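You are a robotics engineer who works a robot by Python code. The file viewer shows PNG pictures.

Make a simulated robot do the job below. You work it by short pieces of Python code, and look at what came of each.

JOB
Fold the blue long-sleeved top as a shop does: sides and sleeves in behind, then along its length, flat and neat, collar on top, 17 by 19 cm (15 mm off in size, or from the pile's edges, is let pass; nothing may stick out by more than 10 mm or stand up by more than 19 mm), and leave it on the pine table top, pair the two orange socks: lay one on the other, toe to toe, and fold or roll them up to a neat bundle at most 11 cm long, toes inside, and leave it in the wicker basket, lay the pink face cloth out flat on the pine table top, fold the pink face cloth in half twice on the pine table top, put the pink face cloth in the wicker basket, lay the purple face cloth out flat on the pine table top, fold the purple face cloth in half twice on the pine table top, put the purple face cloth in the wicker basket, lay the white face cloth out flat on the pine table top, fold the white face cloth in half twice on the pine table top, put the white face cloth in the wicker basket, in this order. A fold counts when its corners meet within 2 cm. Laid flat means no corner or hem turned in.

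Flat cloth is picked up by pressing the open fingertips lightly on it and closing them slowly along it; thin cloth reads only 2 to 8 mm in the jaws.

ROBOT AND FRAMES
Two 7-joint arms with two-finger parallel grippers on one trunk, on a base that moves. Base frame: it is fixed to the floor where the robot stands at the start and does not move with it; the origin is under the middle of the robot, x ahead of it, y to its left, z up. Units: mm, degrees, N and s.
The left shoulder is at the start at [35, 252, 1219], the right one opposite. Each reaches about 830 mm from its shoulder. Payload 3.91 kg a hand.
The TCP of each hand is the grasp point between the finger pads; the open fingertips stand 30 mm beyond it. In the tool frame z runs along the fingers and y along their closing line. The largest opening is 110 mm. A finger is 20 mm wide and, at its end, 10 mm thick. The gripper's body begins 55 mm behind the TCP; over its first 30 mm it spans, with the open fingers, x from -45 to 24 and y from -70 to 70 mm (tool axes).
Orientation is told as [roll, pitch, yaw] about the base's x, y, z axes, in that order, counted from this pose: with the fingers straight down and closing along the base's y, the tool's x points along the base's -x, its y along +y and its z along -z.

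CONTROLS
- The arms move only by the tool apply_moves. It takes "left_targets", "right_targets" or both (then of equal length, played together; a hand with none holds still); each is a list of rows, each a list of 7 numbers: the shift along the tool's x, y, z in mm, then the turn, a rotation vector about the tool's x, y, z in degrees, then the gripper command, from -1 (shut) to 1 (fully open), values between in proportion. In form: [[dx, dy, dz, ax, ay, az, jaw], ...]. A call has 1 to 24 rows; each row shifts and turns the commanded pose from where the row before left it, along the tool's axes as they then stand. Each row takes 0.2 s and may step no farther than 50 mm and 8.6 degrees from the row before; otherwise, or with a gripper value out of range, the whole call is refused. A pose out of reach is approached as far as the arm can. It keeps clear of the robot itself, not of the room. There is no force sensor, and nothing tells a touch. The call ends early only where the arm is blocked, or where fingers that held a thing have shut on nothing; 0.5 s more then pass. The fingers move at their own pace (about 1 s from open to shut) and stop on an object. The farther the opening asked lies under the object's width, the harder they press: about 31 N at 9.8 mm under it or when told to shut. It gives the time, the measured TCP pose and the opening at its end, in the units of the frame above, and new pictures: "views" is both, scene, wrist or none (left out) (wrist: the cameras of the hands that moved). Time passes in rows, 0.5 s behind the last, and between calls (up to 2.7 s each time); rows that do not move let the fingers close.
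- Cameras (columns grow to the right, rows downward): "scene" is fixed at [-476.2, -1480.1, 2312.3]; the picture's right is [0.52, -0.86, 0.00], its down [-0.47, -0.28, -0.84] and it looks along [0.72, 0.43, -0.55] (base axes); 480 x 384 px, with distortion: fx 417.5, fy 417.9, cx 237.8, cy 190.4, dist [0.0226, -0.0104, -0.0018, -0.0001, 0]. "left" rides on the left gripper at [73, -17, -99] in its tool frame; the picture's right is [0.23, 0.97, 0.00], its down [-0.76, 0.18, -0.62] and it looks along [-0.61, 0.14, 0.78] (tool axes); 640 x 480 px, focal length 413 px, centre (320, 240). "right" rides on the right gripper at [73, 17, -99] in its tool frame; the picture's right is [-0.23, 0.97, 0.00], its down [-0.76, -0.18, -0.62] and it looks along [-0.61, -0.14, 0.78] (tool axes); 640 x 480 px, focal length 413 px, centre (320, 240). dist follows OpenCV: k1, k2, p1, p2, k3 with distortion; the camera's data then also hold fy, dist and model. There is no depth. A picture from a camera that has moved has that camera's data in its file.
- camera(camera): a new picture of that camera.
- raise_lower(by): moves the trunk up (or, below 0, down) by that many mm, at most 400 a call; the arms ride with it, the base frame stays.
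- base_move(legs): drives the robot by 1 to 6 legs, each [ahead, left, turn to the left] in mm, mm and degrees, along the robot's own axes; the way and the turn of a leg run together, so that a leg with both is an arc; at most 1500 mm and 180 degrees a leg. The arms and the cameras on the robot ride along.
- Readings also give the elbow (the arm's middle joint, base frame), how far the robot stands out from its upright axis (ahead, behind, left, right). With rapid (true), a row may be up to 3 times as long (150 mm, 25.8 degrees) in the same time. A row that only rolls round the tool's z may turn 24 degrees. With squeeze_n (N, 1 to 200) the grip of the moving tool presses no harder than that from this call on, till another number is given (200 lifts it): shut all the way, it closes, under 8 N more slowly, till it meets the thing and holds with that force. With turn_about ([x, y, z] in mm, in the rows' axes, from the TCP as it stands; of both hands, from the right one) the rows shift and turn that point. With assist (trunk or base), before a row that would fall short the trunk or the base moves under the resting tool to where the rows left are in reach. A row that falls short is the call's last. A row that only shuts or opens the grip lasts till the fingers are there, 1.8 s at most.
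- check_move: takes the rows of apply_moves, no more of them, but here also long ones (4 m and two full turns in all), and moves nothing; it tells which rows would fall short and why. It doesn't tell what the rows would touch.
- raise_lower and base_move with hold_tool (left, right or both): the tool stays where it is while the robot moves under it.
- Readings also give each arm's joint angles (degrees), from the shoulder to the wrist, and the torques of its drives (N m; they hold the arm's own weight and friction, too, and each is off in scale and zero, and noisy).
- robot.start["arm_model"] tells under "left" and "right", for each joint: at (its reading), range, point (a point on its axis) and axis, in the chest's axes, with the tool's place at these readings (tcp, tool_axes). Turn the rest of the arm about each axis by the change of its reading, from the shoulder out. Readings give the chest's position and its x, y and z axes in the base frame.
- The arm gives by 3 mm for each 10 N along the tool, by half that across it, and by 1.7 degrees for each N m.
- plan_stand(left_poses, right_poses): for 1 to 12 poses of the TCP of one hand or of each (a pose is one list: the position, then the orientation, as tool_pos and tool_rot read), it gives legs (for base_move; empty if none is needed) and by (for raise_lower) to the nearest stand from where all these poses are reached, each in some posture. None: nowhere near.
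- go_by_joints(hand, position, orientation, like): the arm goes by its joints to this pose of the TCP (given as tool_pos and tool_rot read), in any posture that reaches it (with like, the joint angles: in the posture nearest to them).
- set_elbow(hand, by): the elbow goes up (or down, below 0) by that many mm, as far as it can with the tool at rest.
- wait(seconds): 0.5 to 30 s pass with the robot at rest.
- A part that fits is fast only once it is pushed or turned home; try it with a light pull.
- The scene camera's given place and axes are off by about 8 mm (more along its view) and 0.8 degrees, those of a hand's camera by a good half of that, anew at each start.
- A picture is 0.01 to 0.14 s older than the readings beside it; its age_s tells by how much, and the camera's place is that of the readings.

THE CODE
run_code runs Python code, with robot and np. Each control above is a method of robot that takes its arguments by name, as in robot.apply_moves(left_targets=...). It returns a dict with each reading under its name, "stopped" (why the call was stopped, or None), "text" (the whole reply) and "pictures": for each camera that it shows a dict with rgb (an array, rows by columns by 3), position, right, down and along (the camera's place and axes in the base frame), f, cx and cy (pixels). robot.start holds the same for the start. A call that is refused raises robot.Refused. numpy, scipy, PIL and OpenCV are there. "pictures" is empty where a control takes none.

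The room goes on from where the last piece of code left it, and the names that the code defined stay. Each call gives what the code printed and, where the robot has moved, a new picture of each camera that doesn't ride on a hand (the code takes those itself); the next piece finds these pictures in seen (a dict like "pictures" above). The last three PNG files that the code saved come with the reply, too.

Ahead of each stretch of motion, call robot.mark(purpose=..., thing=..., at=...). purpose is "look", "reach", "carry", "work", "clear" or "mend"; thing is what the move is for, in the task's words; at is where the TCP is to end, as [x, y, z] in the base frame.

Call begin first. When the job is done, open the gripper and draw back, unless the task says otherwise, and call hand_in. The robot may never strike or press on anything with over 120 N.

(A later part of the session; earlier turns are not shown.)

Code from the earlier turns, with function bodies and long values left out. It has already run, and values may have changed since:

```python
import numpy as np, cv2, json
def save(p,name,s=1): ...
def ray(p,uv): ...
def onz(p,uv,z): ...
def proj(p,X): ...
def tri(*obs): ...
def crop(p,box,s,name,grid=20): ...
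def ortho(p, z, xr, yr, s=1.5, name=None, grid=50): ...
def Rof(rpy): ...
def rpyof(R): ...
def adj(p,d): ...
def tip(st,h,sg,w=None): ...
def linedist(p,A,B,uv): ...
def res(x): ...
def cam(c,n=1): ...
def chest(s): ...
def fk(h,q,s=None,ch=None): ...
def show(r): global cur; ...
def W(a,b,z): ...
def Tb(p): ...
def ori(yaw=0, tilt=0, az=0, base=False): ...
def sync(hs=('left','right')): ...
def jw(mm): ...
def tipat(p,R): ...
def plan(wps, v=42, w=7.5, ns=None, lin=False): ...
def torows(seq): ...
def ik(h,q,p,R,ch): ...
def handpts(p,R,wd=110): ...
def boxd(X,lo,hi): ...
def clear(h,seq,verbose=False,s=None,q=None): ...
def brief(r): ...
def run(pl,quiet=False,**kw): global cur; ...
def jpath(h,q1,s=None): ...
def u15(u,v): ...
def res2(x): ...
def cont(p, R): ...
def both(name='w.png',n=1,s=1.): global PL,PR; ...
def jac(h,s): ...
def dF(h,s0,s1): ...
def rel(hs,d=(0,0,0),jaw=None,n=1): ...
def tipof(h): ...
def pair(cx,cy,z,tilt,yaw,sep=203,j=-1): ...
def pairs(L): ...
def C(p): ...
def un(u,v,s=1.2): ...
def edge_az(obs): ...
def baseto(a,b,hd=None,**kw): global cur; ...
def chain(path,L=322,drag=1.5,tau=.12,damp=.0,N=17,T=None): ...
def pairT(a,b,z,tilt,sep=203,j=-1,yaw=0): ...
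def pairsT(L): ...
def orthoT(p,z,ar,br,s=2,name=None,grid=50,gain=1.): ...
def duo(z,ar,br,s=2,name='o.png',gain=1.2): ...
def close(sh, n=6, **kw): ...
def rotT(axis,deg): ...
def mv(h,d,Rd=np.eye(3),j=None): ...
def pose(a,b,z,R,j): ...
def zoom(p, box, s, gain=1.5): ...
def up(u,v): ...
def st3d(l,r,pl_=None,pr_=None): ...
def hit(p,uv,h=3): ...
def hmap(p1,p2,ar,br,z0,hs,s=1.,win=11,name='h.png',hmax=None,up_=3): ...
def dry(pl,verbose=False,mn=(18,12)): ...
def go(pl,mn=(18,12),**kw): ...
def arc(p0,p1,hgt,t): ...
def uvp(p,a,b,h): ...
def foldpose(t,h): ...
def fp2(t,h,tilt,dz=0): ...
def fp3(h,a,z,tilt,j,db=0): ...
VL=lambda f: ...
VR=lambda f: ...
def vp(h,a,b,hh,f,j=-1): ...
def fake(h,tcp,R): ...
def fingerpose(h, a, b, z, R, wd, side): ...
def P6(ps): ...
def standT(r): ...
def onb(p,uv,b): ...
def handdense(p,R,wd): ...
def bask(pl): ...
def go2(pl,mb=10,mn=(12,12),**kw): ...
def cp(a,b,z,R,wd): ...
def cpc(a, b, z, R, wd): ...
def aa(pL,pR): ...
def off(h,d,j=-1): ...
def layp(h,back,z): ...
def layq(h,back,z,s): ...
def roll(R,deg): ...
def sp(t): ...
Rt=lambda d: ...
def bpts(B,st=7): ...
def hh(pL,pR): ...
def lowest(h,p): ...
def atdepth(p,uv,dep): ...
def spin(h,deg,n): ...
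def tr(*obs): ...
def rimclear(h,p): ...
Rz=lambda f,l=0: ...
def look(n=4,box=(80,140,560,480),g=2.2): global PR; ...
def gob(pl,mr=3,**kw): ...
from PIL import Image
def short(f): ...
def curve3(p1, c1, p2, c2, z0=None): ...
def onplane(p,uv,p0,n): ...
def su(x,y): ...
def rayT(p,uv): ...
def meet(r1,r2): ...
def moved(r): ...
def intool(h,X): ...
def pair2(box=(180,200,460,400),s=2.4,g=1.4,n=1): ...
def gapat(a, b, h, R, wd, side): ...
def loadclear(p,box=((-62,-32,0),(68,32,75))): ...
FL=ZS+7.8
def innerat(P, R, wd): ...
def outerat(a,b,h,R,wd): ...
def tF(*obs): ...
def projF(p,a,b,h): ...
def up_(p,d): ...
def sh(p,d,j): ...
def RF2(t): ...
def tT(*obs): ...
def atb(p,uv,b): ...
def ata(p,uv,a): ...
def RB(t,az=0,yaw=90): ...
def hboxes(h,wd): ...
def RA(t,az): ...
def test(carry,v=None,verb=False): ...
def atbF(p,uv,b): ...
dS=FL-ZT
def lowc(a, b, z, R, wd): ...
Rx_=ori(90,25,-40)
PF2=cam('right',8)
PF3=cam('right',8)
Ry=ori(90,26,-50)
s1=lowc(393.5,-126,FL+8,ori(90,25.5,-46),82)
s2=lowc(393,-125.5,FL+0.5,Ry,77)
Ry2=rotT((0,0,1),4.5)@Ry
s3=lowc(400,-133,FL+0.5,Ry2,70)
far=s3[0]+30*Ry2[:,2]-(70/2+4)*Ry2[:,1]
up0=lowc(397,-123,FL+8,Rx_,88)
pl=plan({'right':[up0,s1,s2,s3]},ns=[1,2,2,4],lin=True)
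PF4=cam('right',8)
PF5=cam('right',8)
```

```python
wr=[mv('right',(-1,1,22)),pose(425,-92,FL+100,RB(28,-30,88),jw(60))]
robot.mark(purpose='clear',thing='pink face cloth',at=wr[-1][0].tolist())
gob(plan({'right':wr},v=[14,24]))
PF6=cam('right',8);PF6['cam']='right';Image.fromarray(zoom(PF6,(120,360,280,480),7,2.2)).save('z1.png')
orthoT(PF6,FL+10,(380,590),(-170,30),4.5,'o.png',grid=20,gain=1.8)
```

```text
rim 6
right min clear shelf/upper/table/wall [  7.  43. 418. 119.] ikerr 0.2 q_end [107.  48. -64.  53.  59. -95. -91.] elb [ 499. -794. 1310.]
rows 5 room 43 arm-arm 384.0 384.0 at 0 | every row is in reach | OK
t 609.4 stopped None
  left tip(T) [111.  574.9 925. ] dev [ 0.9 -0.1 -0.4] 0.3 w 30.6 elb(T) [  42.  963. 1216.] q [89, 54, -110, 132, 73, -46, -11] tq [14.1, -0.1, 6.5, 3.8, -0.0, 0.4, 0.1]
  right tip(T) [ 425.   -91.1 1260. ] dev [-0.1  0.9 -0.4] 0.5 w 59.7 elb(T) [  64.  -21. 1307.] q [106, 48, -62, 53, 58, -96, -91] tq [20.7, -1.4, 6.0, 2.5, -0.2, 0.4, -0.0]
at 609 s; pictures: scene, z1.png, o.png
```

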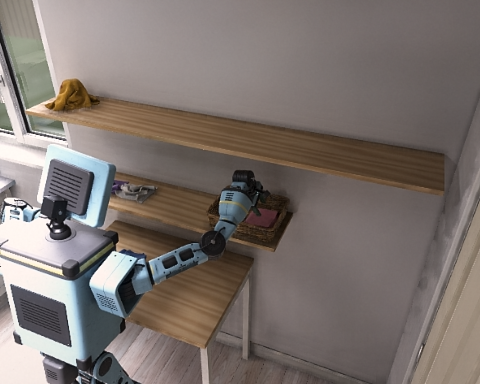

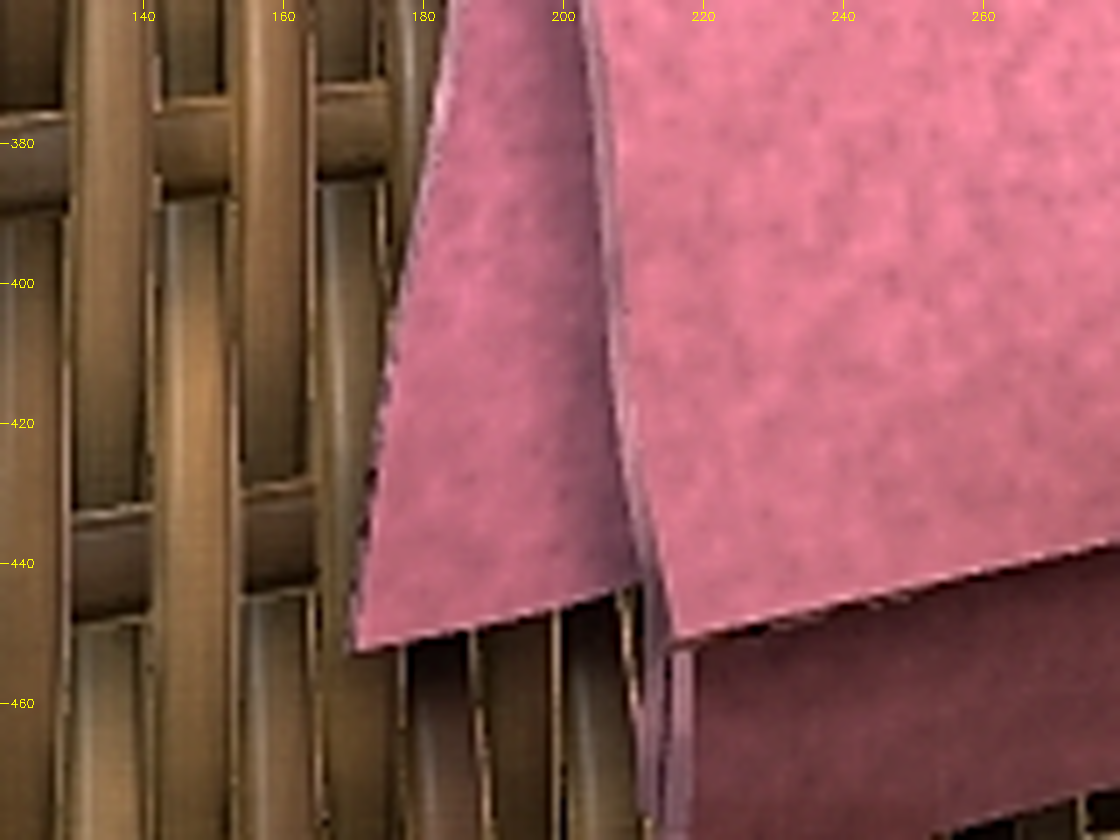

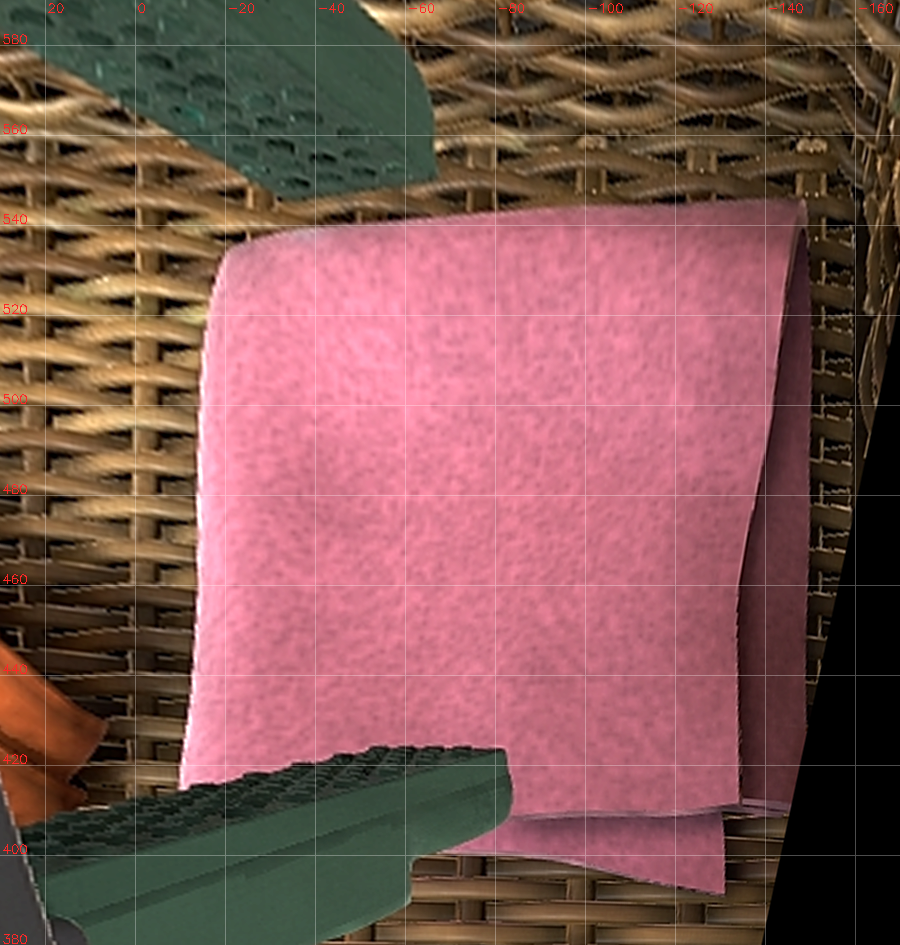

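```python
Ra_=ori(90,32,-30);Rb_=ori(90,25,-38)
wr=[lowc(466,-97,FL+48,ori(89,32,-30),56),lowc(470,-98,FL+13.5,Ra_,56)]
full=plan({'right':wr+[lowc(436,-98,FL+13.5,Rb_,56),lowc(414,-98,FL+13.5,ori(90,23,-40),56)]},v=[24,12,12,8])
ok=dry(full,mn=(12,12));rc=[rimclear('right',p)[0] for p in full['right']];print(rc)
assert ok and min(rc)>=6
robot.mark(purpose='mend',thing='pink face cloth',at=full['right'][-1][0].tolist())
gob(plan({'right':wr},v=[24,12]))
gob(plan({'right':[lowc(436,-98,FL+13.5,Rb_,56)]},v=12))
PF7=cam('right',8);PF7['cam']='right';Image.fromarray(zoom(PF7,(0,160,480,480),2.6,2.4)).save('z1.png')
```

```text
right min clear shelf/upper/table/wall [ 19.  43. 419.  68.] ikerr 1.2 q_end [ 102.   40.  -62.   36.   54.  -91. -100.] elb [ 526. -754. 1294.]
rows 12 room 54 arm-arm 384.0 384.0 at 0 | every row is in reach | OK
[32, 54, 53, 46, 41, 38, 35, 36, 43, 37, 32, 27, 24]
rim 32
right min clear shelf/upper/table/wall [ 20.  43. 420.  67.] ikerr 1.0 q_end [ 104.   32.  -61.   20.   52.  -75. -105.] elb [ 542. -713. 1308.]
rows 7 room 54 arm-arm 384.0 384.0 at 0 | every row is in reach | OK
t 611.4 stopped None
  left tip(T) [111.2 574.9 925. ] dev [ 1.1 -0.1 -0.4] 0.3 w 30.6 elb(T) [  42.  963. 1216.] q [89, 54, -110, 132, 73, -46, -11] tq [13.8, -0.1, 6.4, 3.4, 0.1, 0.4, 0.1]
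  right tip(T) [ 502.5 -103.7 1193.6] dev [1.2 1.2 0.7] 0.3 w 56.4 elb(T) [ 118.   53. 1308.] q [104, 32, -62, 21, 54, -75, -104] tq [21.4, 0.0, 2.8, 3.8, -0.1, 0.2, 0.0]
rim 35
right min clear shelf/upper/table/wall [ 20. 110. 420.  67.] ikerr 0.2 q_end [ 105.   34.  -63.   24.   53.  -85. -104.] elb [ 538. -723. 1308.]
rows 3 room 71 arm-arm 384.0 384.0 at 0 | every row is in reach | OK
t 612.3 stopped None
  left tip(T) [111.1 574.7 925.1] dev [ 1.  -0.3 -0.3] 0.3 w 30.6 elb(T) [  42.  963. 1216.] q [89, 54, -110, 132, 73, -46, -11] tq [14.0, 0.6, 6.5, 3.6, 0.0, 0.4, 0.1]
  right tip(T) [ 470.2 -104.6 1188.4] dev [0.6 0.9 0.1] 0.3 w 56.4 elb(T) [ 113.   45. 1308.] q [105, 34, -63, 24, 53, -85, -104] tq [21.1, 0.0, 3.0, 3.1, -0.1, 0.0, -0.0]
at 612 s; pictures: scene, z1.png
```

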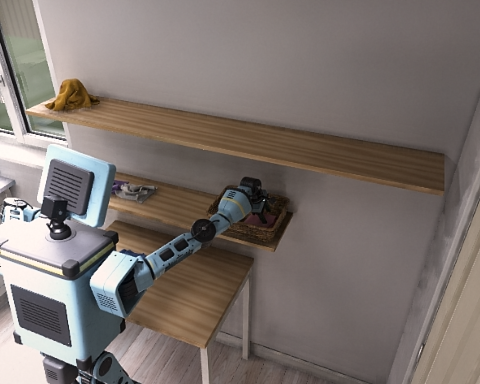

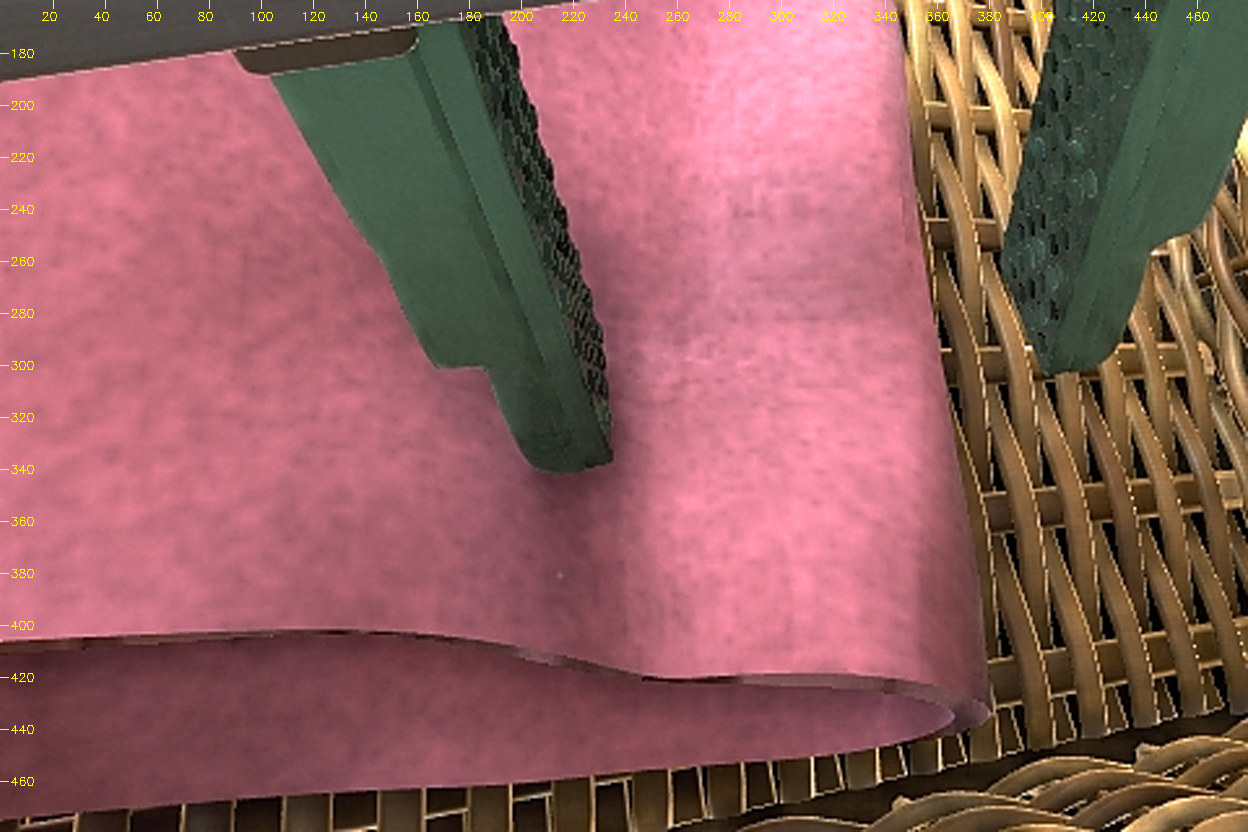

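```python
print(hit(PF7,[(380,435),(346,170)],dS+20).tolist(),hit(PF6,[(437,432)],dS+20).tolist())
gob(plan({'right':[lowc(415,-98,FL+13.5,ori(90,23,-40),56)]},v=7))
PF8=cam('right',8);PF8['cam']='right'
wr=[mv('right',(-3,0,22)),pose(408,-100,FL+70,ori(90,20,-55),jw(60))]
robot.mark(purpose='clear',thing='pink face cloth',at=wr[-1][0].tolist())
gob(plan({'right':wr},v=[12,22]))
PF9=cam('right',8);PF9['cam']='right';Image.fromarray(zoom(PF9,(40,200,440,480),3,2.6)).save('z1.png')
orthoT(PF9,FL+10,(320,530),(-180,20),4.5,'o.png',grid=20,gain=2.2)
```

```text
[[492.2, -152.8], [502.1, -41.8]] [[537.2, -148.3]]
rim 24
right min clear shelf/upper/table/wall [ 20. 109. 420.  94.] ikerr 0.3 q_end [ 102.   39.  -63.   35.   54.  -90. -100.] elb [ 527. -752. 1295.]
rows 3 room 78 arm-arm 384.0 384.0 at 0 | every row is in reach | OK
t 613.3 stopped None
  left tip(T) [111.5 575.  925.1] dev [ 1.3 -0.  -0.3] 0.3 w 30.6 elb(T) [  42.  963. 1216.] q [89, 54, -110, 132, 73, -46, -10] tq [14.2, 0.6, 6.4, 3.6, 0.1, 0.4, 0.1]
  right tip(T) [ 449.4 -104.9 1187.7] dev [0.4 0.9 0.7] 0.4 w 56.4 elb(T) [  96.   15. 1298.] q [104, 40, -66, 35, 58, -90, -100] tq [20.3, 0.4, 4.3, 3.2, -0.2, 0.0, 0.1]
rim 10
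right min clear shelf/upper/table/wall [ 20.  61. 421. 111.] ikerr 0.2 q_end [ 108.   43.  -68.   42.   57. -102.  -98.] elb [ 515. -767. 1317.]
rows 4 room 61 arm-arm 384.0 384.0 at 0 | every row is in reach | OK
t 614.8 stopped None
  left tip(T) [111.6 575.  924.9] dev [ 1.4 -0.  -0.5] 0.3 w 30.6 elb(T) [  42.  963. 1216.] q [89, 54, -110, 132, 73, -46, -10] tq [14.3, 0.2, 6.4, 3.8, 0.1, 0.4, 0.1]
  right tip(T) [ 409.4  -98.6 1229.7] dev [ 1.3  1.4 -0.6] 0.2 w 59.7 elb(T) [  84.    4. 1315.] q [107, 42, -67, 42, 56, -102, -98] tq [21.9, -1.2, 4.9, 2.7, -0.3, 0.2, -0.1]
at 615 s; pictures: scene, z1.png, o.png
```

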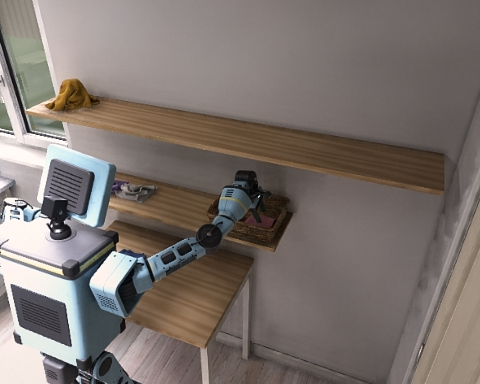

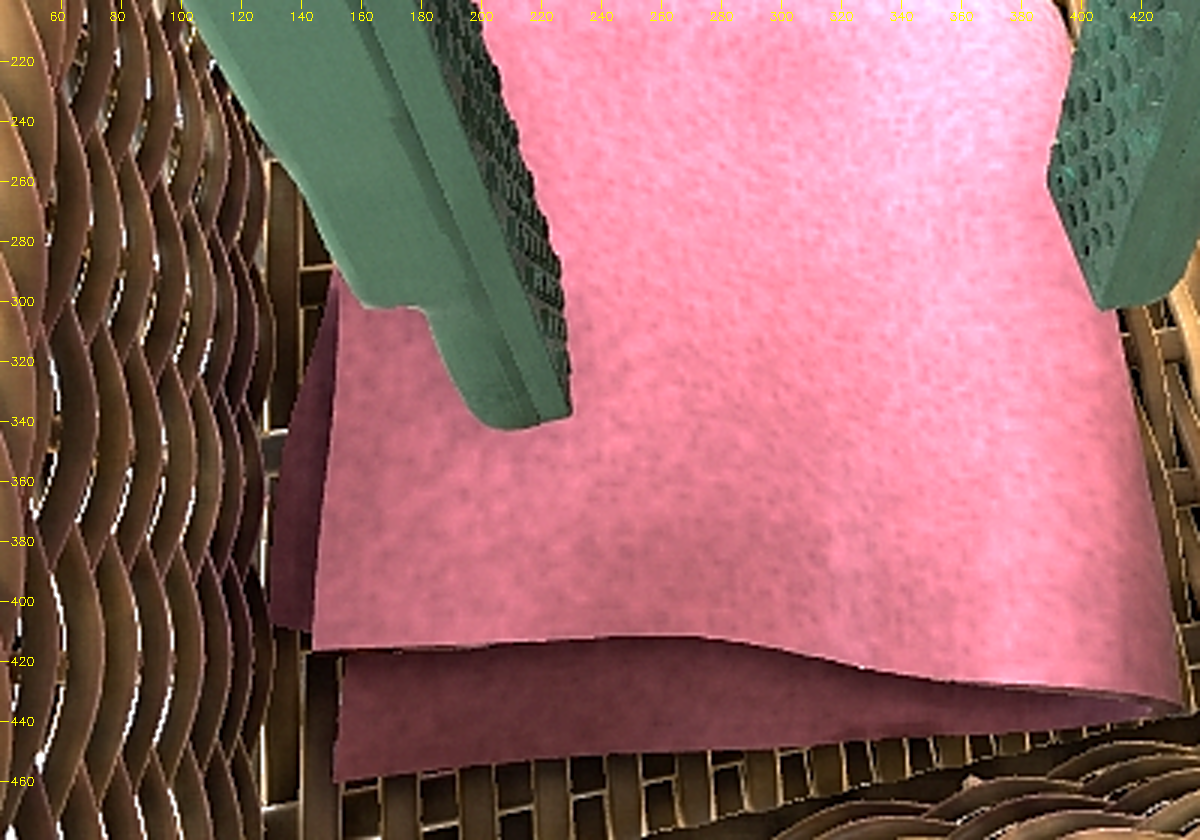

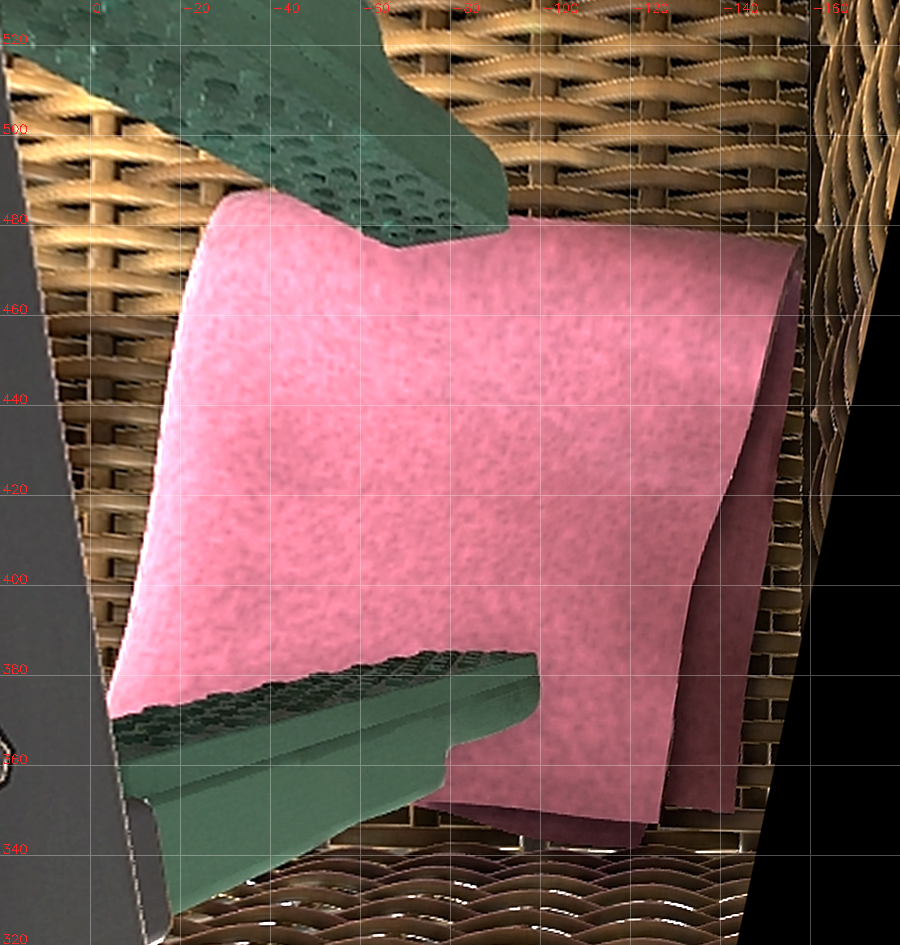

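```python
Image.fromarray(zoom(PF9,(110,380,210,480),9,4.5)).save('z1.png')
for n,uv,h in [('L1',(129.5,408),3),('L4',(143.5,416),25),('L3',(151,460),10)]: print(n,hit(PF9,[uv],dS+h)[0].tolist())
orthoT(PF9,FL+20,(340,500),(-70,30),5,'o.png',grid=10,gain=1.8)
```

```text
L1 [340.9, -121.6]
L4 [348.7, -126.7]
L3 [349.5, -142.9]
at 615 s; pictures: z1.png, o.png
```

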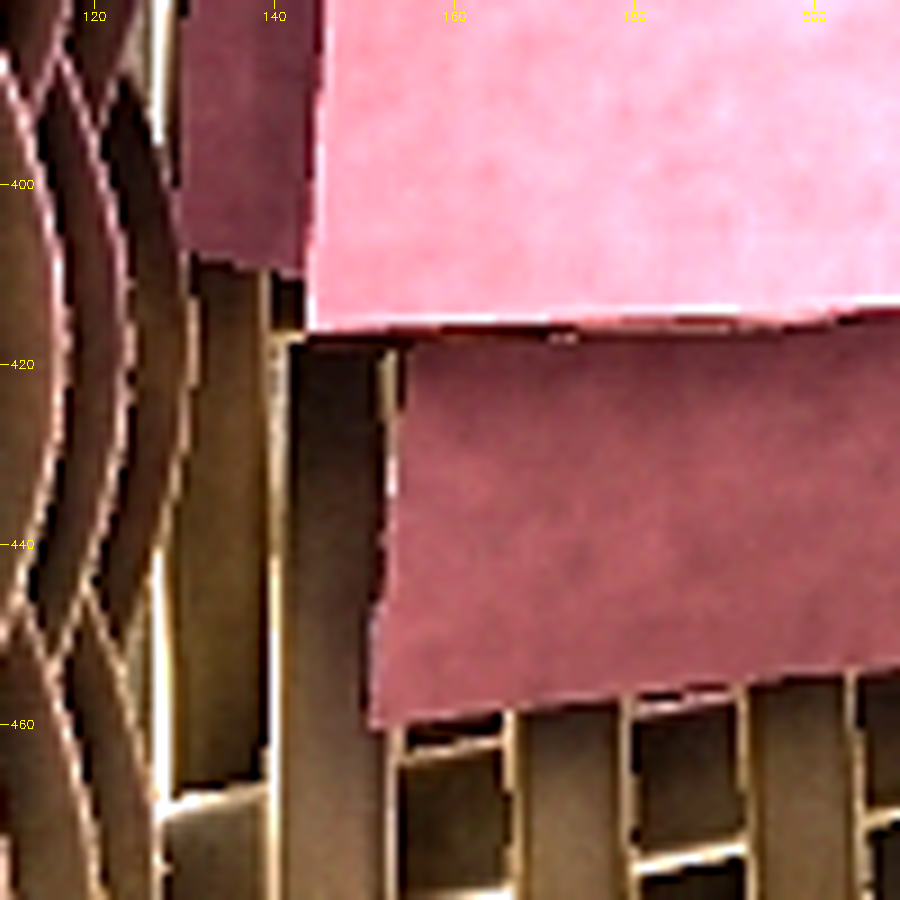

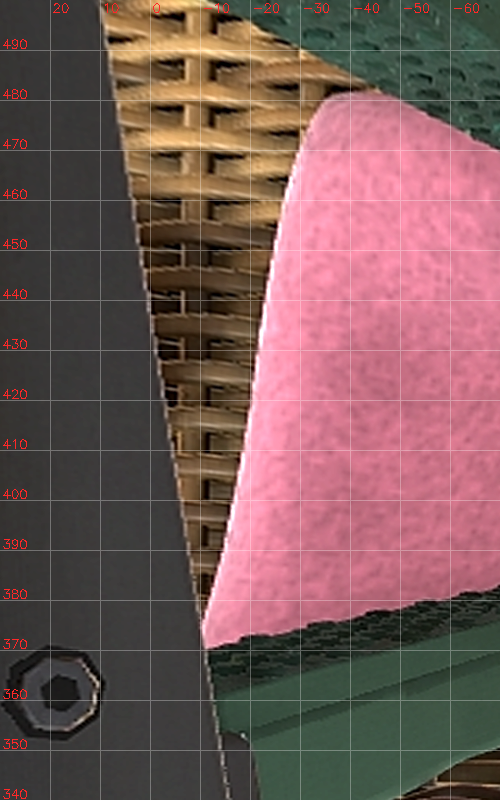

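```python
Rr=ori(80,21,-100)
a0=cpc(404,-41,FL+42,Rr,45);a1=cpc(404,-40,FL+20,Rr,45);a2=cpc(405.5,-28.5,FL+20.5,ori(78.5,21,-101.5),45)
full=plan({'right':[a0,a1,a2]},v=[24,10,4])
ok=dry(full,mn=(12,12));rc=[rimclear('right',p)[0] for p in full['right']];print(rc)
assert ok and min(rc)>=4
robot.mark(purpose='mend',thing='pink face cloth',at=a2[0].tolist())
gob(plan({'right':[a0,a1]},v=[24,10]))
PRa=cam('right',8);PRa['cam']='right'
gob(plan({'right':[a2]},ns=[4]))
PRb=cam('right',8);PRb['cam']='right'
Image.fromarray(np.hstack([orthoT(p,FL+20,(340,500),(-110,20),4.5,grid=10,gain=1.9) for p in (PRa,PRb)])).save('o.png')
```

```text
right min clear shelf/upper/table/wall [ 27.  61. 422. 110.] ikerr 0.3 q_end [ 105.   30.  -73.   34.   55. -111.  -83.] elb [ 547. -700. 1307.]
rows 8 room 69 arm-arm 384.0 384.0 at 0 | every row is in reach | OK
[10, 13, 16, 17, 16, 16, 16, 16, 17]
rim 10
right min clear shelf/upper/table/wall [ 27.  61. 422. 113.] ikerr 0.2 q_end [ 105.   32.  -73.   34.   54. -110.  -85.] elb [ 544. -707. 1306.]
rows 5 room 69 arm-arm 384.0 384.0 at 0 | every row is in reach | OK
t 616.3 stopped None
  left tip(T) [111.4 574.9 925.2] dev [ 1.3 -0.1 -0.2] 0.3 w 30.6 elb(T) [  42.  963. 1216.] q [89, 54, -110, 132, 73, -46, -10] tq [13.6, 0.6, 6.3, 3.4, 0.1, 0.4, 0.1]
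  right tip(T) [ 404.6  -39.1 1183.8] dev [0.6 1.  0.1] 0.5 w 44.7 elb(T) [ 122.   60. 1304.] q [104, 31, -71, 34, 52, -110, -86] tq [23.0, -0.4, 4.3, 2.0, -0.4, 0.0, -0.0]
rim 16
right min clear shelf/upper/table/wall [ 27. 108. 422. 110.] ikerr 0.0 q_end [ 105.   30.  -71.   33.   52. -111.  -84.] elb [ 547. -698. 1305.]
rows 4 room 94 arm-arm 384.0 384.0 at 0 | every row is in reach | OK
t 617.6 stopped None
  left tip(T) [111.3 574.8 925.1] dev [ 1.2 -0.2 -0.3] 0.3 w 30.6 elb(T) [  42.  963. 1216.] q [89, 54, -110, 132, 73, -46, -10] tq [14.0, 0.1, 6.4, 3.6, 0.0, 0.4, 0.1]
  right tip(T) [ 406.4  -27.1 1184. ] dev [ 0.9  1.5 -0.2] 0.4 w 44.7 elb(T) [ 125.   67. 1304.] q [104, 30, -70, 34, 52, -111, -84] tq [24.0, -0.6, 3.8, 2.5, -0.5, 0.0, -0.0]
at 618 s; pictures: scene, o.png
```

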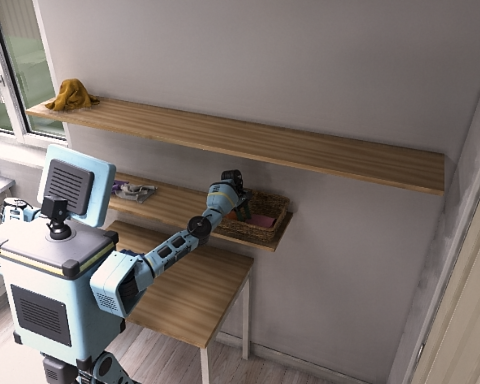

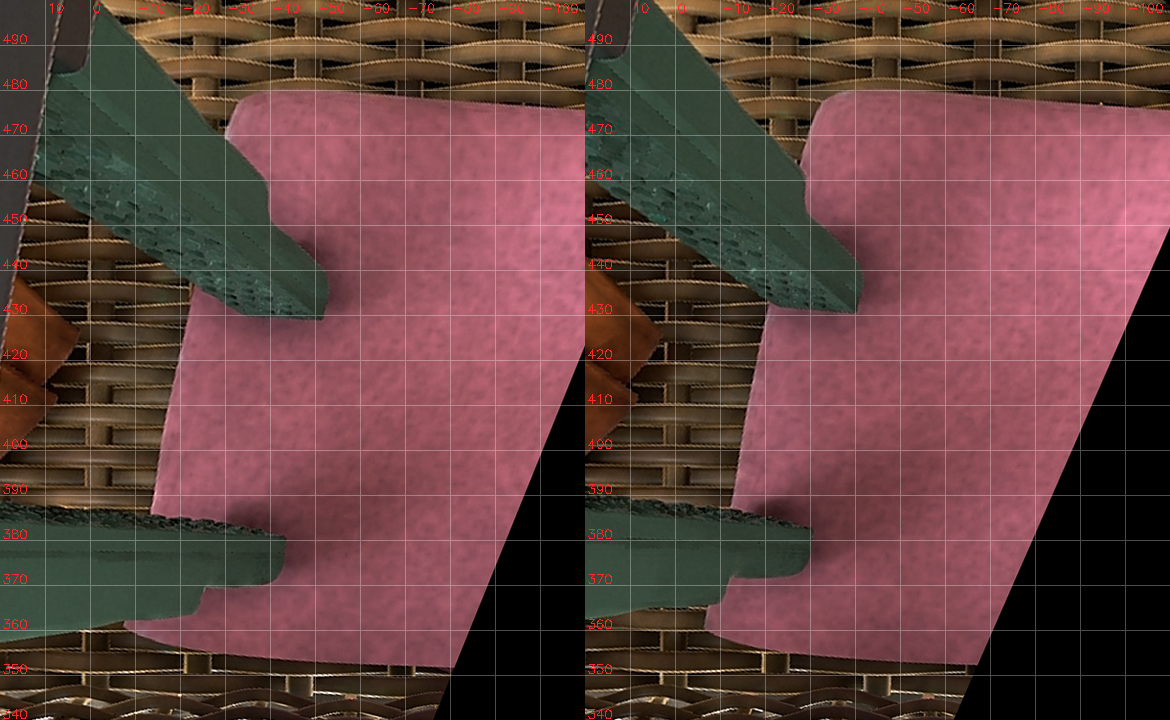

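```python
def shift(pa,pb,z,ar,br,s=4,m=16):
    A=orthoT(pa,z,ar,br,s,grid=0).astype(np.float32).mean(2)
    B=orthoT(pb,z,(ar[0]-m,ar[1]+m),(br[0]-m,br[1]+m),s,grid=0).astype(np.float32).mean(2)
    f=lambda I:cv2.GaussianBlur(I,(0,0),1.5)-cv2.GaussianBlur(I,(0,0),10)
    r=cv2.matchTemplate(f(B),f(A),cv2.TM_CCOEFF_NORMED);y,x=np.unravel_index(r.argmax(),r.shape)
    return round(m-y/s,1),round(m-x/s,1),round(float(r.max()),2)
for z in (14,18,22): print(z,shift(PRa,PRb,FL+z,(392,422),(-62,-32)),shift(PRa,PRb,FL+z,(440,465),(-80,-58)),'| vs earlier view',shift(PF9,PRa,FL+z,(392,422),(-62,-32)))
```

```text
14 (np.float64(0.0), np.float64(0.5), 0.86) (np.float64(0.2), np.float64(-0.8), 0.85) | vs earlier view (np.float64(-1.2), np.float64(-2.8), 0.64)
18 (np.float64(0.0), np.float64(1.0), 0.86) (np.float64(0.2), np.float64(-0.2), 0.86) | vs earlier view (np.float64(-1.0), np.float64(-1.2), 0.57)
22 (np.float64(0.0), np.float64(1.2), 0.84) (np.float64(0.2), np.float64(0.0), 0.87) | vs earlier view (np.float64(-0.5), np.float64(0.2), 0.51)
at 618 s; pictures: none, as the robot has not moved
```

```python
b0=cpc(405,-33,FL+26,Rr,45);b1=cpc(404,-43,FL+24,Rr,45);b2=cpc(404,-43,FL+15.5,Rr,45);b3=cpc(405.5,-31,FL+16.5,ori(78.5,21,-101.5),45)
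gob(plan({'right':[b0,b1,b2]},ns=[1,1.5,1.5]))
PRa=cam('right',8);PRa['cam']='right'
gob(plan({'right':[b3]},ns=[4]))
PRb=cam('right',8);PRb['cam']='right'
Image.fromarray(np.hstack([orthoT(p,FL+18,(340,500),(-110,20),4.5,grid=10,gain=1.9) for p in (PRa,PRb)])).save('o.png')
print(shift(PRa,PRb,FL+18,(392,422),(-62,-32)),shift(PRa,PRb,FL+22,(440,465),(-80,-58)))
```

```text
rim 15
right min clear shelf/upper/table/wall [ 23. 103. 421. 110.] ikerr 0.1 q_end [ 104.   31.  -70.   34.   51. -110.  -86.] elb [ 545. -707. 1301.]
rows 4 room 89 arm-arm 384.0 384.0 at 0 | every row is in reach | OK
t 618.8 stopped None
  left tip(T) [111.2 574.8 925.1] dev [ 1.1 -0.2 -0.3] 0.3 w 30.6 elb(T) [  42.  963. 1216.] q [89, 54, -110, 132, 73, -46, -10] tq [13.8, 0.1, 6.4, 3.5, 0.0, 0.4, 0.1]
  right tip(T) [ 405.   -41.7 1179.4] dev [1.  1.4 0.2] 0.4 w 44.7 elb(T) [ 122.   60. 1302.] q [104, 31, -70, 34, 51, -110, -86] tq [22.2, 0.1, 4.1, 2.3, -0.3, 0.0, 0.0]
rim 15
right min clear shelf/upper/table/wall [ 23. 112. 421. 110.] ikerr 0.0 q_end [ 104.   30.  -70.   34.   52. -111.  -84.] elb [ 547. -700. 1302.]
rows 4 room 90 arm-arm 384.0 384.0 at 0 | every row is in reach | OK
t 619.9 stopped None
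  left tip(T) [111.2 574.8 925.1] dev [ 1.1 -0.2 -0.3] 0.3 w 30.6 elb(T) [  42.  963. 1216.] q [89, 54, -110, 132, 73, -46, -10] tq [14.1, 0.4, 6.5, 3.6, 0.1, 0.4, 0.1]
  right tip(T) [ 406.6  -29.8 1180.6] dev [1.1 1.3 0.4] 0.4 w 44.7 elb(T) [ 126.   67. 1302.] q [104, 30, -70, 33, 51, -111, -84] tq [23.2, 0.1, 4.1, 2.7, -0.2, -0.1, -0.0]
(np.float64(1.5), np.float64(11.0), 0.75) (np.float64(1.0), np.float64(9.8), 0.81)
at 620 s; pictures: scene, o.png
```

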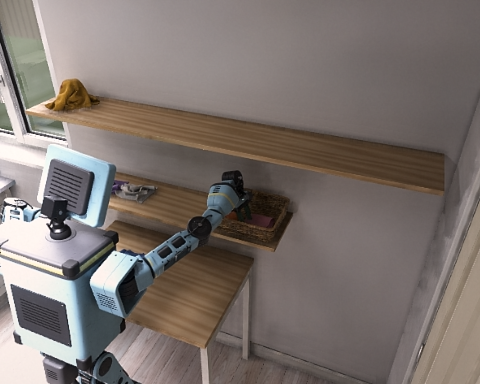

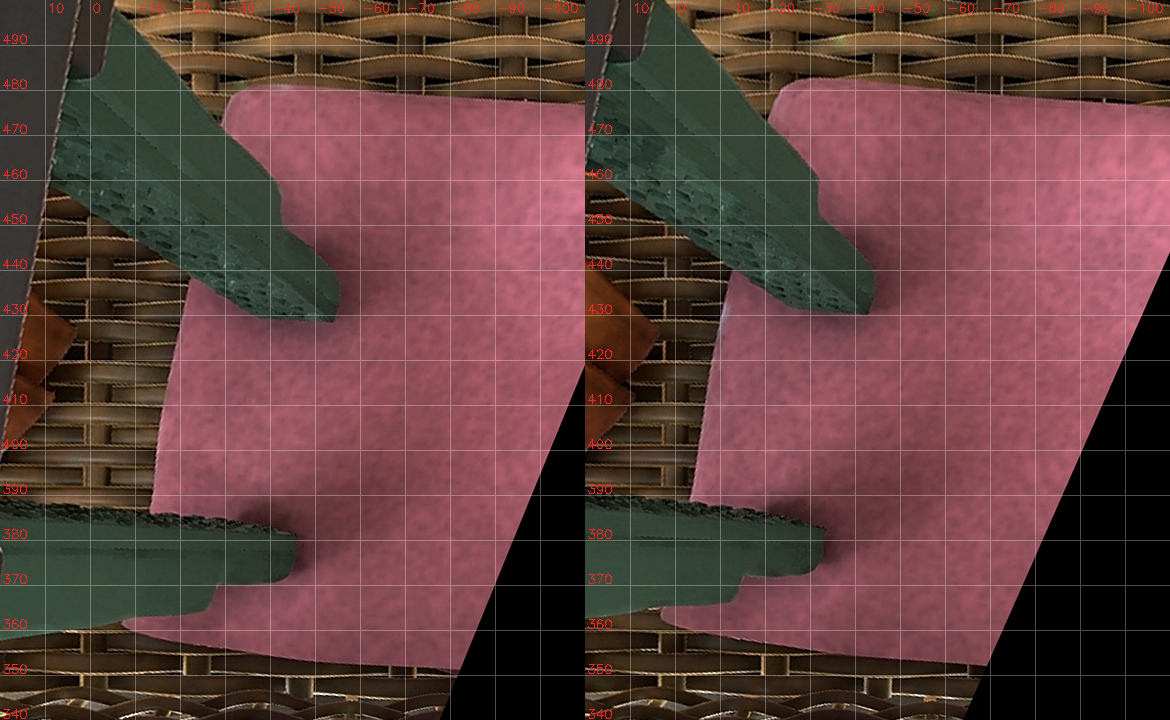

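```python
c0=cpc(406,-36,FL+40,ori(80,21,-90),50)
c1=lowc(404,-86,FL+36,ori(82,23,-45),70);c2=lowc(405,-89,FL+13.5,ori(82,23,-45),72);c3=lowc(397,-116,FL+13.5,ori(90,24,-44),72)
full=plan({'right':[c0,c1,c2,c3]},v=[14,24,10,7])
ok=dry(full,mn=(12,12));rc=[rimclear('right',p)[0] for p in full['right']];print(rc)
assert ok and min(rc)>=5
robot.mark(purpose='mend',thing='pink face cloth',at=c3[0].tolist())
gob(plan({'right':[c0,c1,c2]},v=[14,24,10]))
gob(plan({'right':[c3]},v=7))
PRb=cam('right',8);PRb['cam']='right';Image.fromarray(zoom(PRb,(0,200,480,480),2.6,2.8)).save('z1.png')
```

```text
right min clear shelf/upper/table/wall [ 20.  82. 417. 108.] ikerr 0.3 q_end [ 101.   42.  -59.   38.   51.  -92. -101.] elb [ 522. -763. 1289.]
rows 11 room 81 arm-arm 384.0 384.0 at 0 | every row is in reach | OK
[17, 16, 15, 19, 27, 31, 30, 27, 25, 24, 21, 16]
rim 15
right min clear shelf/upper/table/wall [ 20.  82. 418. 108.] ikerr 0.2 q_end [101.  39. -59.  37.  50. -93. -92.] elb [ 528. -751. 1291.]
rows 8 room 82 arm-arm 384.0 384.0 at 0 | every row is in reach | OK
t 622.0 stopped None
  left tip(T) [111.1 574.8 925.3] dev [ 1.  -0.2 -0.1] 0.3 w 30.6 elb(T) [  42.  963. 1216.] q [89, 54, -110, 132, 73, -46, -11] tq [13.8, -0.0, 6.2, 3.3, 0.1, 0.5, 0.1]
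  right tip(T) [ 446.  -101.4 1190.7] dev [1.1 1.  0.9] 0.1 w 70.5 elb(T) [  98.   18. 1299.] q [104, 39, -66, 36, 55, -92, -91] tq [21.6, -0.3, 4.3, 2.8, -0.3, 0.3, -0.0]
rim 16
right min clear shelf/upper/table/wall [ 20. 106. 421. 108.] ikerr 0.1 q_end [ 103.   42.  -66.   37.   56.  -90. -100.] elb [ 519. -765. 1297.]
rows 4 room 81 arm-arm 384.0 384.0 at 0 | every row is in reach | OK
t 623.1 stopped None
  left tip(T) [111.1 574.9 925. ] dev [ 1.  -0.1 -0.4] 0.3 w 30.6 elb(T) [  42.  963. 1216.] q [89, 54, -110, 132, 73, -46, -11] tq [14.0, 0.4, 6.4, 3.7, 0.0, 0.4, 0.1]
  right tip(T) [ 439.5 -122.  1190.1] dev [0.8 1.3 0.7] 0.1 w 70.5 elb(T) [  88.    5. 1296.] q [103, 42, -66, 37, 56, -90, -100] tq [20.9, -0.3, 4.2, 2.7, -0.4, 0.3, -0.0]
at 623 s; pictures: scene, z1.png
```

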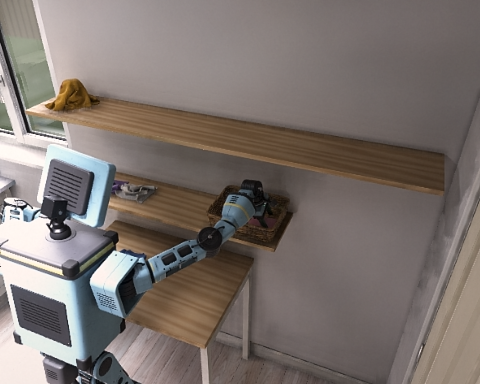

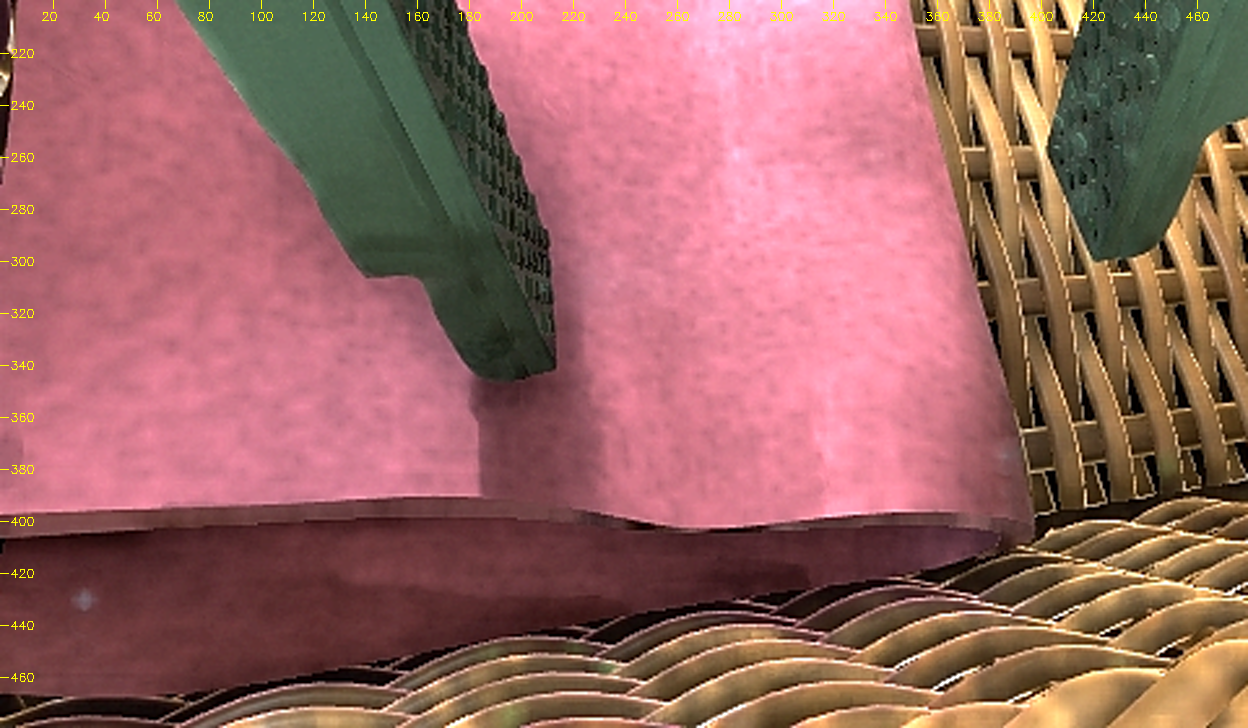

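```python
for h in (18,26): print('L4',h,hit(PRb,[(2,397),(100,393),(180,391),(280,402),(360,397)],dS+h).tolist())
for h in (4,10): print('L3',h,hit(PRb,[(2,466),(60,467),(120,459),(180,448),(280,428),(360,418)],dS+h).tolist())
print('near hem',hit(PRb,[(5,220),(2,265)],dS+20).tolist(),'far',hit(PRb,[(352,205),(397,400)],dS+20).tolist())
```

```text
L4 18 [[348.4, -141.2], [372.7, -143.7], [395.3, -146.4], [427.3, -154.5], [457.4, -157.4]]
L4 26 [[350.5, -142.1], [373.4, -144.5], [394.8, -147.0], [425.0, -154.7], [453.4, -157.4]]
L3 4 [[346.7, -158.8], [361.3, -162.0], [377.6, -163.0], [395.5, -163.2], [430.1, -163.0], [462.5, -164.9]]
L3 10 [[348.2, -158.8], [362.2, -161.8], [377.9, -162.8], [395.1, -163.0], [428.4, -162.8], [459.6, -164.6]]
near hem [[344.4, -87.4], [345.1, -102.7]] far [[470.1, -78.9], [471.2, -160.6]]
at 623 s; pictures: none, as the robot has not moved
```

```python
c4=lowc(395,-125,FL+13.5,ori(93,24.5,-44),72)
gob(plan({'right':[c4]},ns=[3]))
PRb=cam('right',8);PRb['cam']='right'
wr=[mv('right',(-2,1,22)),pose(408,-114,FL+72,ori(90,23,-58),jw(60))]
robot.mark(purpose='clear',thing='pink face cloth',at=wr[-1][0].tolist())
gob(plan({'right':wr},v=[12,22]))
PF9=cam('right',10);PF9['cam']='right';Image.fromarray(zoom(PF9,(90,340,250,480),7,3.6)).save('z1.png')
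orthoT(PF9,FL+10,(320,530),(-180,20),4.5,'o.png',grid=20,gain=2.2)
```

```text
rim 11
right min clear shelf/upper/table/wall [ 20. 108. 421. 120.] ikerr 0.0 q_end [ 103.   43.  -66.   38.   56.  -90. -103.] elb [ 517. -769. 1295.]
rows 3 room 80 arm-arm 384.0 384.0 at 0 | every row is in reach | OK
t 624.1 stopped None
  left tip(T) [111.1 574.9 925.1] dev [ 1.  -0.1 -0.3] 0.3 w 30.6 elb(T) [  42.  963. 1216.] q [89, 54, -110, 132, 73, -46, -11] tq [13.9, 0.2, 6.4, 3.6, 0.0, 0.4, 0.1]
  right tip(T) [ 438.2 -128.3 1189.7] dev [1.1 1.6 0.5] 0.2 w 70.5 elb(T) [  86.    2. 1295.] q [103, 43, -66, 38, 56, -90, -103] tq [20.9, 0.2, 4.1, 2.5, -0.4, 0.3, -0.0]
rim 10
right min clear shelf/upper/table/wall [ 20.  63. 421. 122.] ikerr 0.2 q_end [ 108.   43.  -68.   43.   54. -101.  -99.] elb [ 513. -770. 1315.]
rows 4 room 63 arm-arm 384.0 384.0 at 0 | every row is in reach | OK
t 625.5 stopped None
  left tip(T) [111.5 574.9 924.9] dev [ 1.4 -0.1 -0.5] 0.3 w 30.6 elb(T) [  42.  963. 1216.] q [89, 54, -110, 132, 73, -46, -11] tq [14.2, 0.3, 6.5, 3.8, 0.0, 0.4, 0.1]
  right tip(T) [ 408.9 -113.2 1232.3] dev [ 0.8  0.9 -0. ] 0.4 w 59.4 elb(T) [  82.    1. 1313.] q [107, 43, -67, 43, 53, -101, -99] tq [21.4, -0.7, 5.4, 2.8, -0.3, 0.2, -0.0]
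at 625 s; pictures: scene, z1.png, o.png
```

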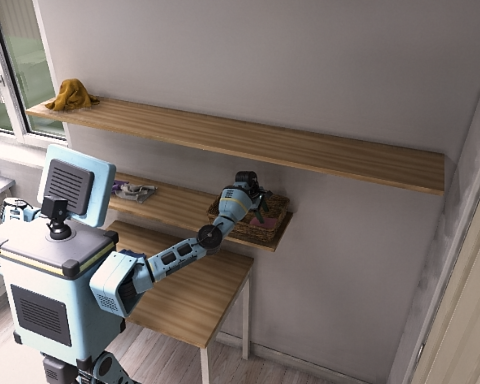

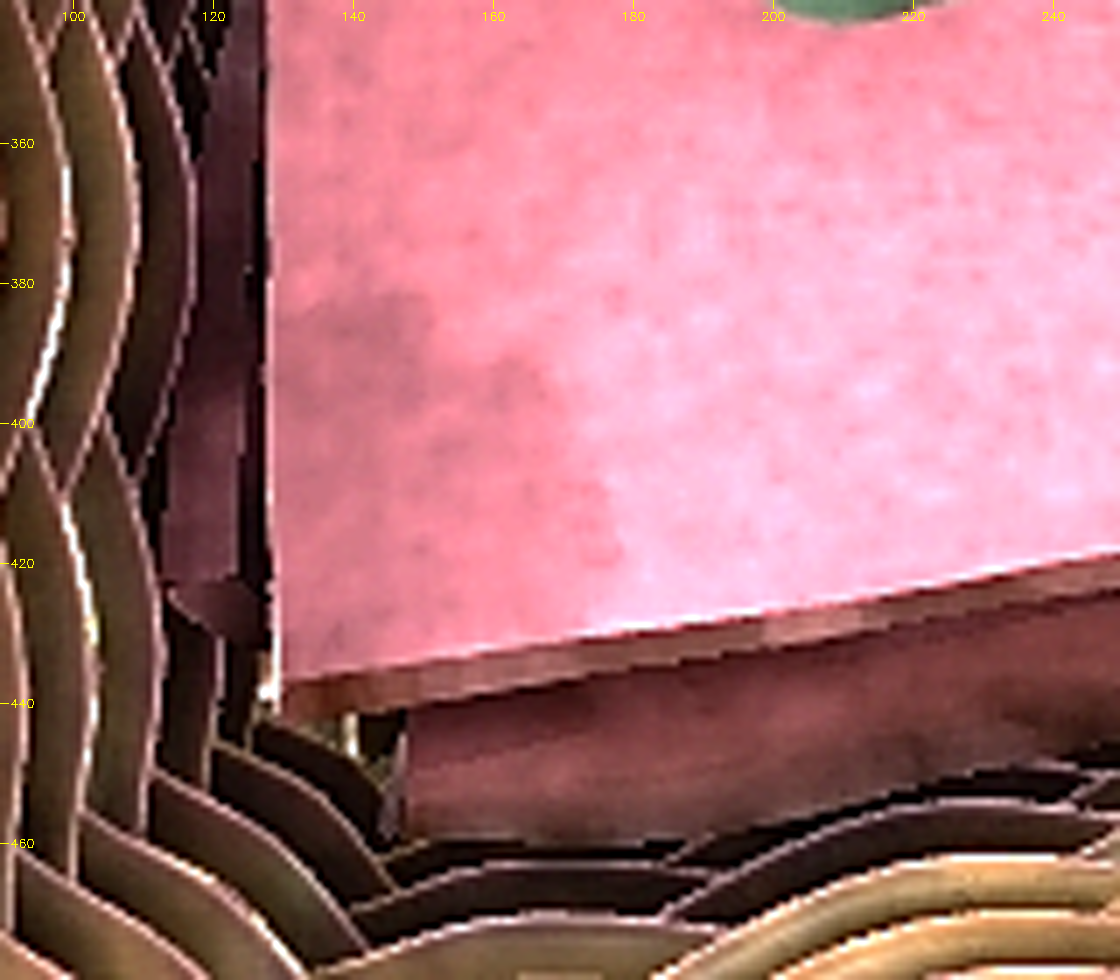

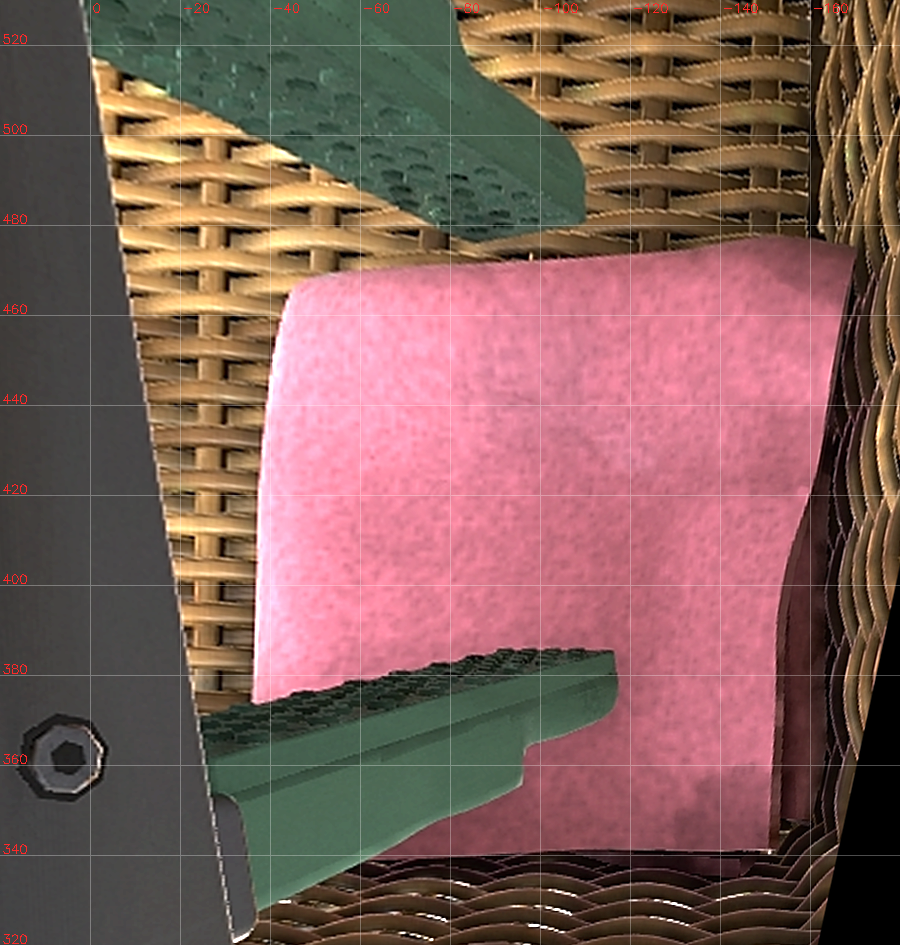

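```python
for n,uv,hs in [('L1 outer',(113,422.5),(8,16)),('L1 inner',(123.5,422),(8,16)),('L4',(129.5,437),(22,30)),('L3',(146,459),(5,12))]: print(n,[hit(PF9,[uv],dS+h)[0].tolist() for h in hs])
print(Tb(C(PF9)['position'])-[0,0,FL])
Image.fromarray(zoom(PF9,(100,395,180,475),13,6)).save('z1.png')
```

```text
L1 outer [[335.0, -144.0], [336.3, -143.8]]
L1 inner [[339.0, -144.5], [340.1, -144.4]]
L4 [[342.9, -150.0], [343.9, -149.6]]
L3 [[347.0, -160.5], [347.6, -159.9]]
[ 366.82 -140.73  211.87]
at 625 s; pictures: z1.png
```

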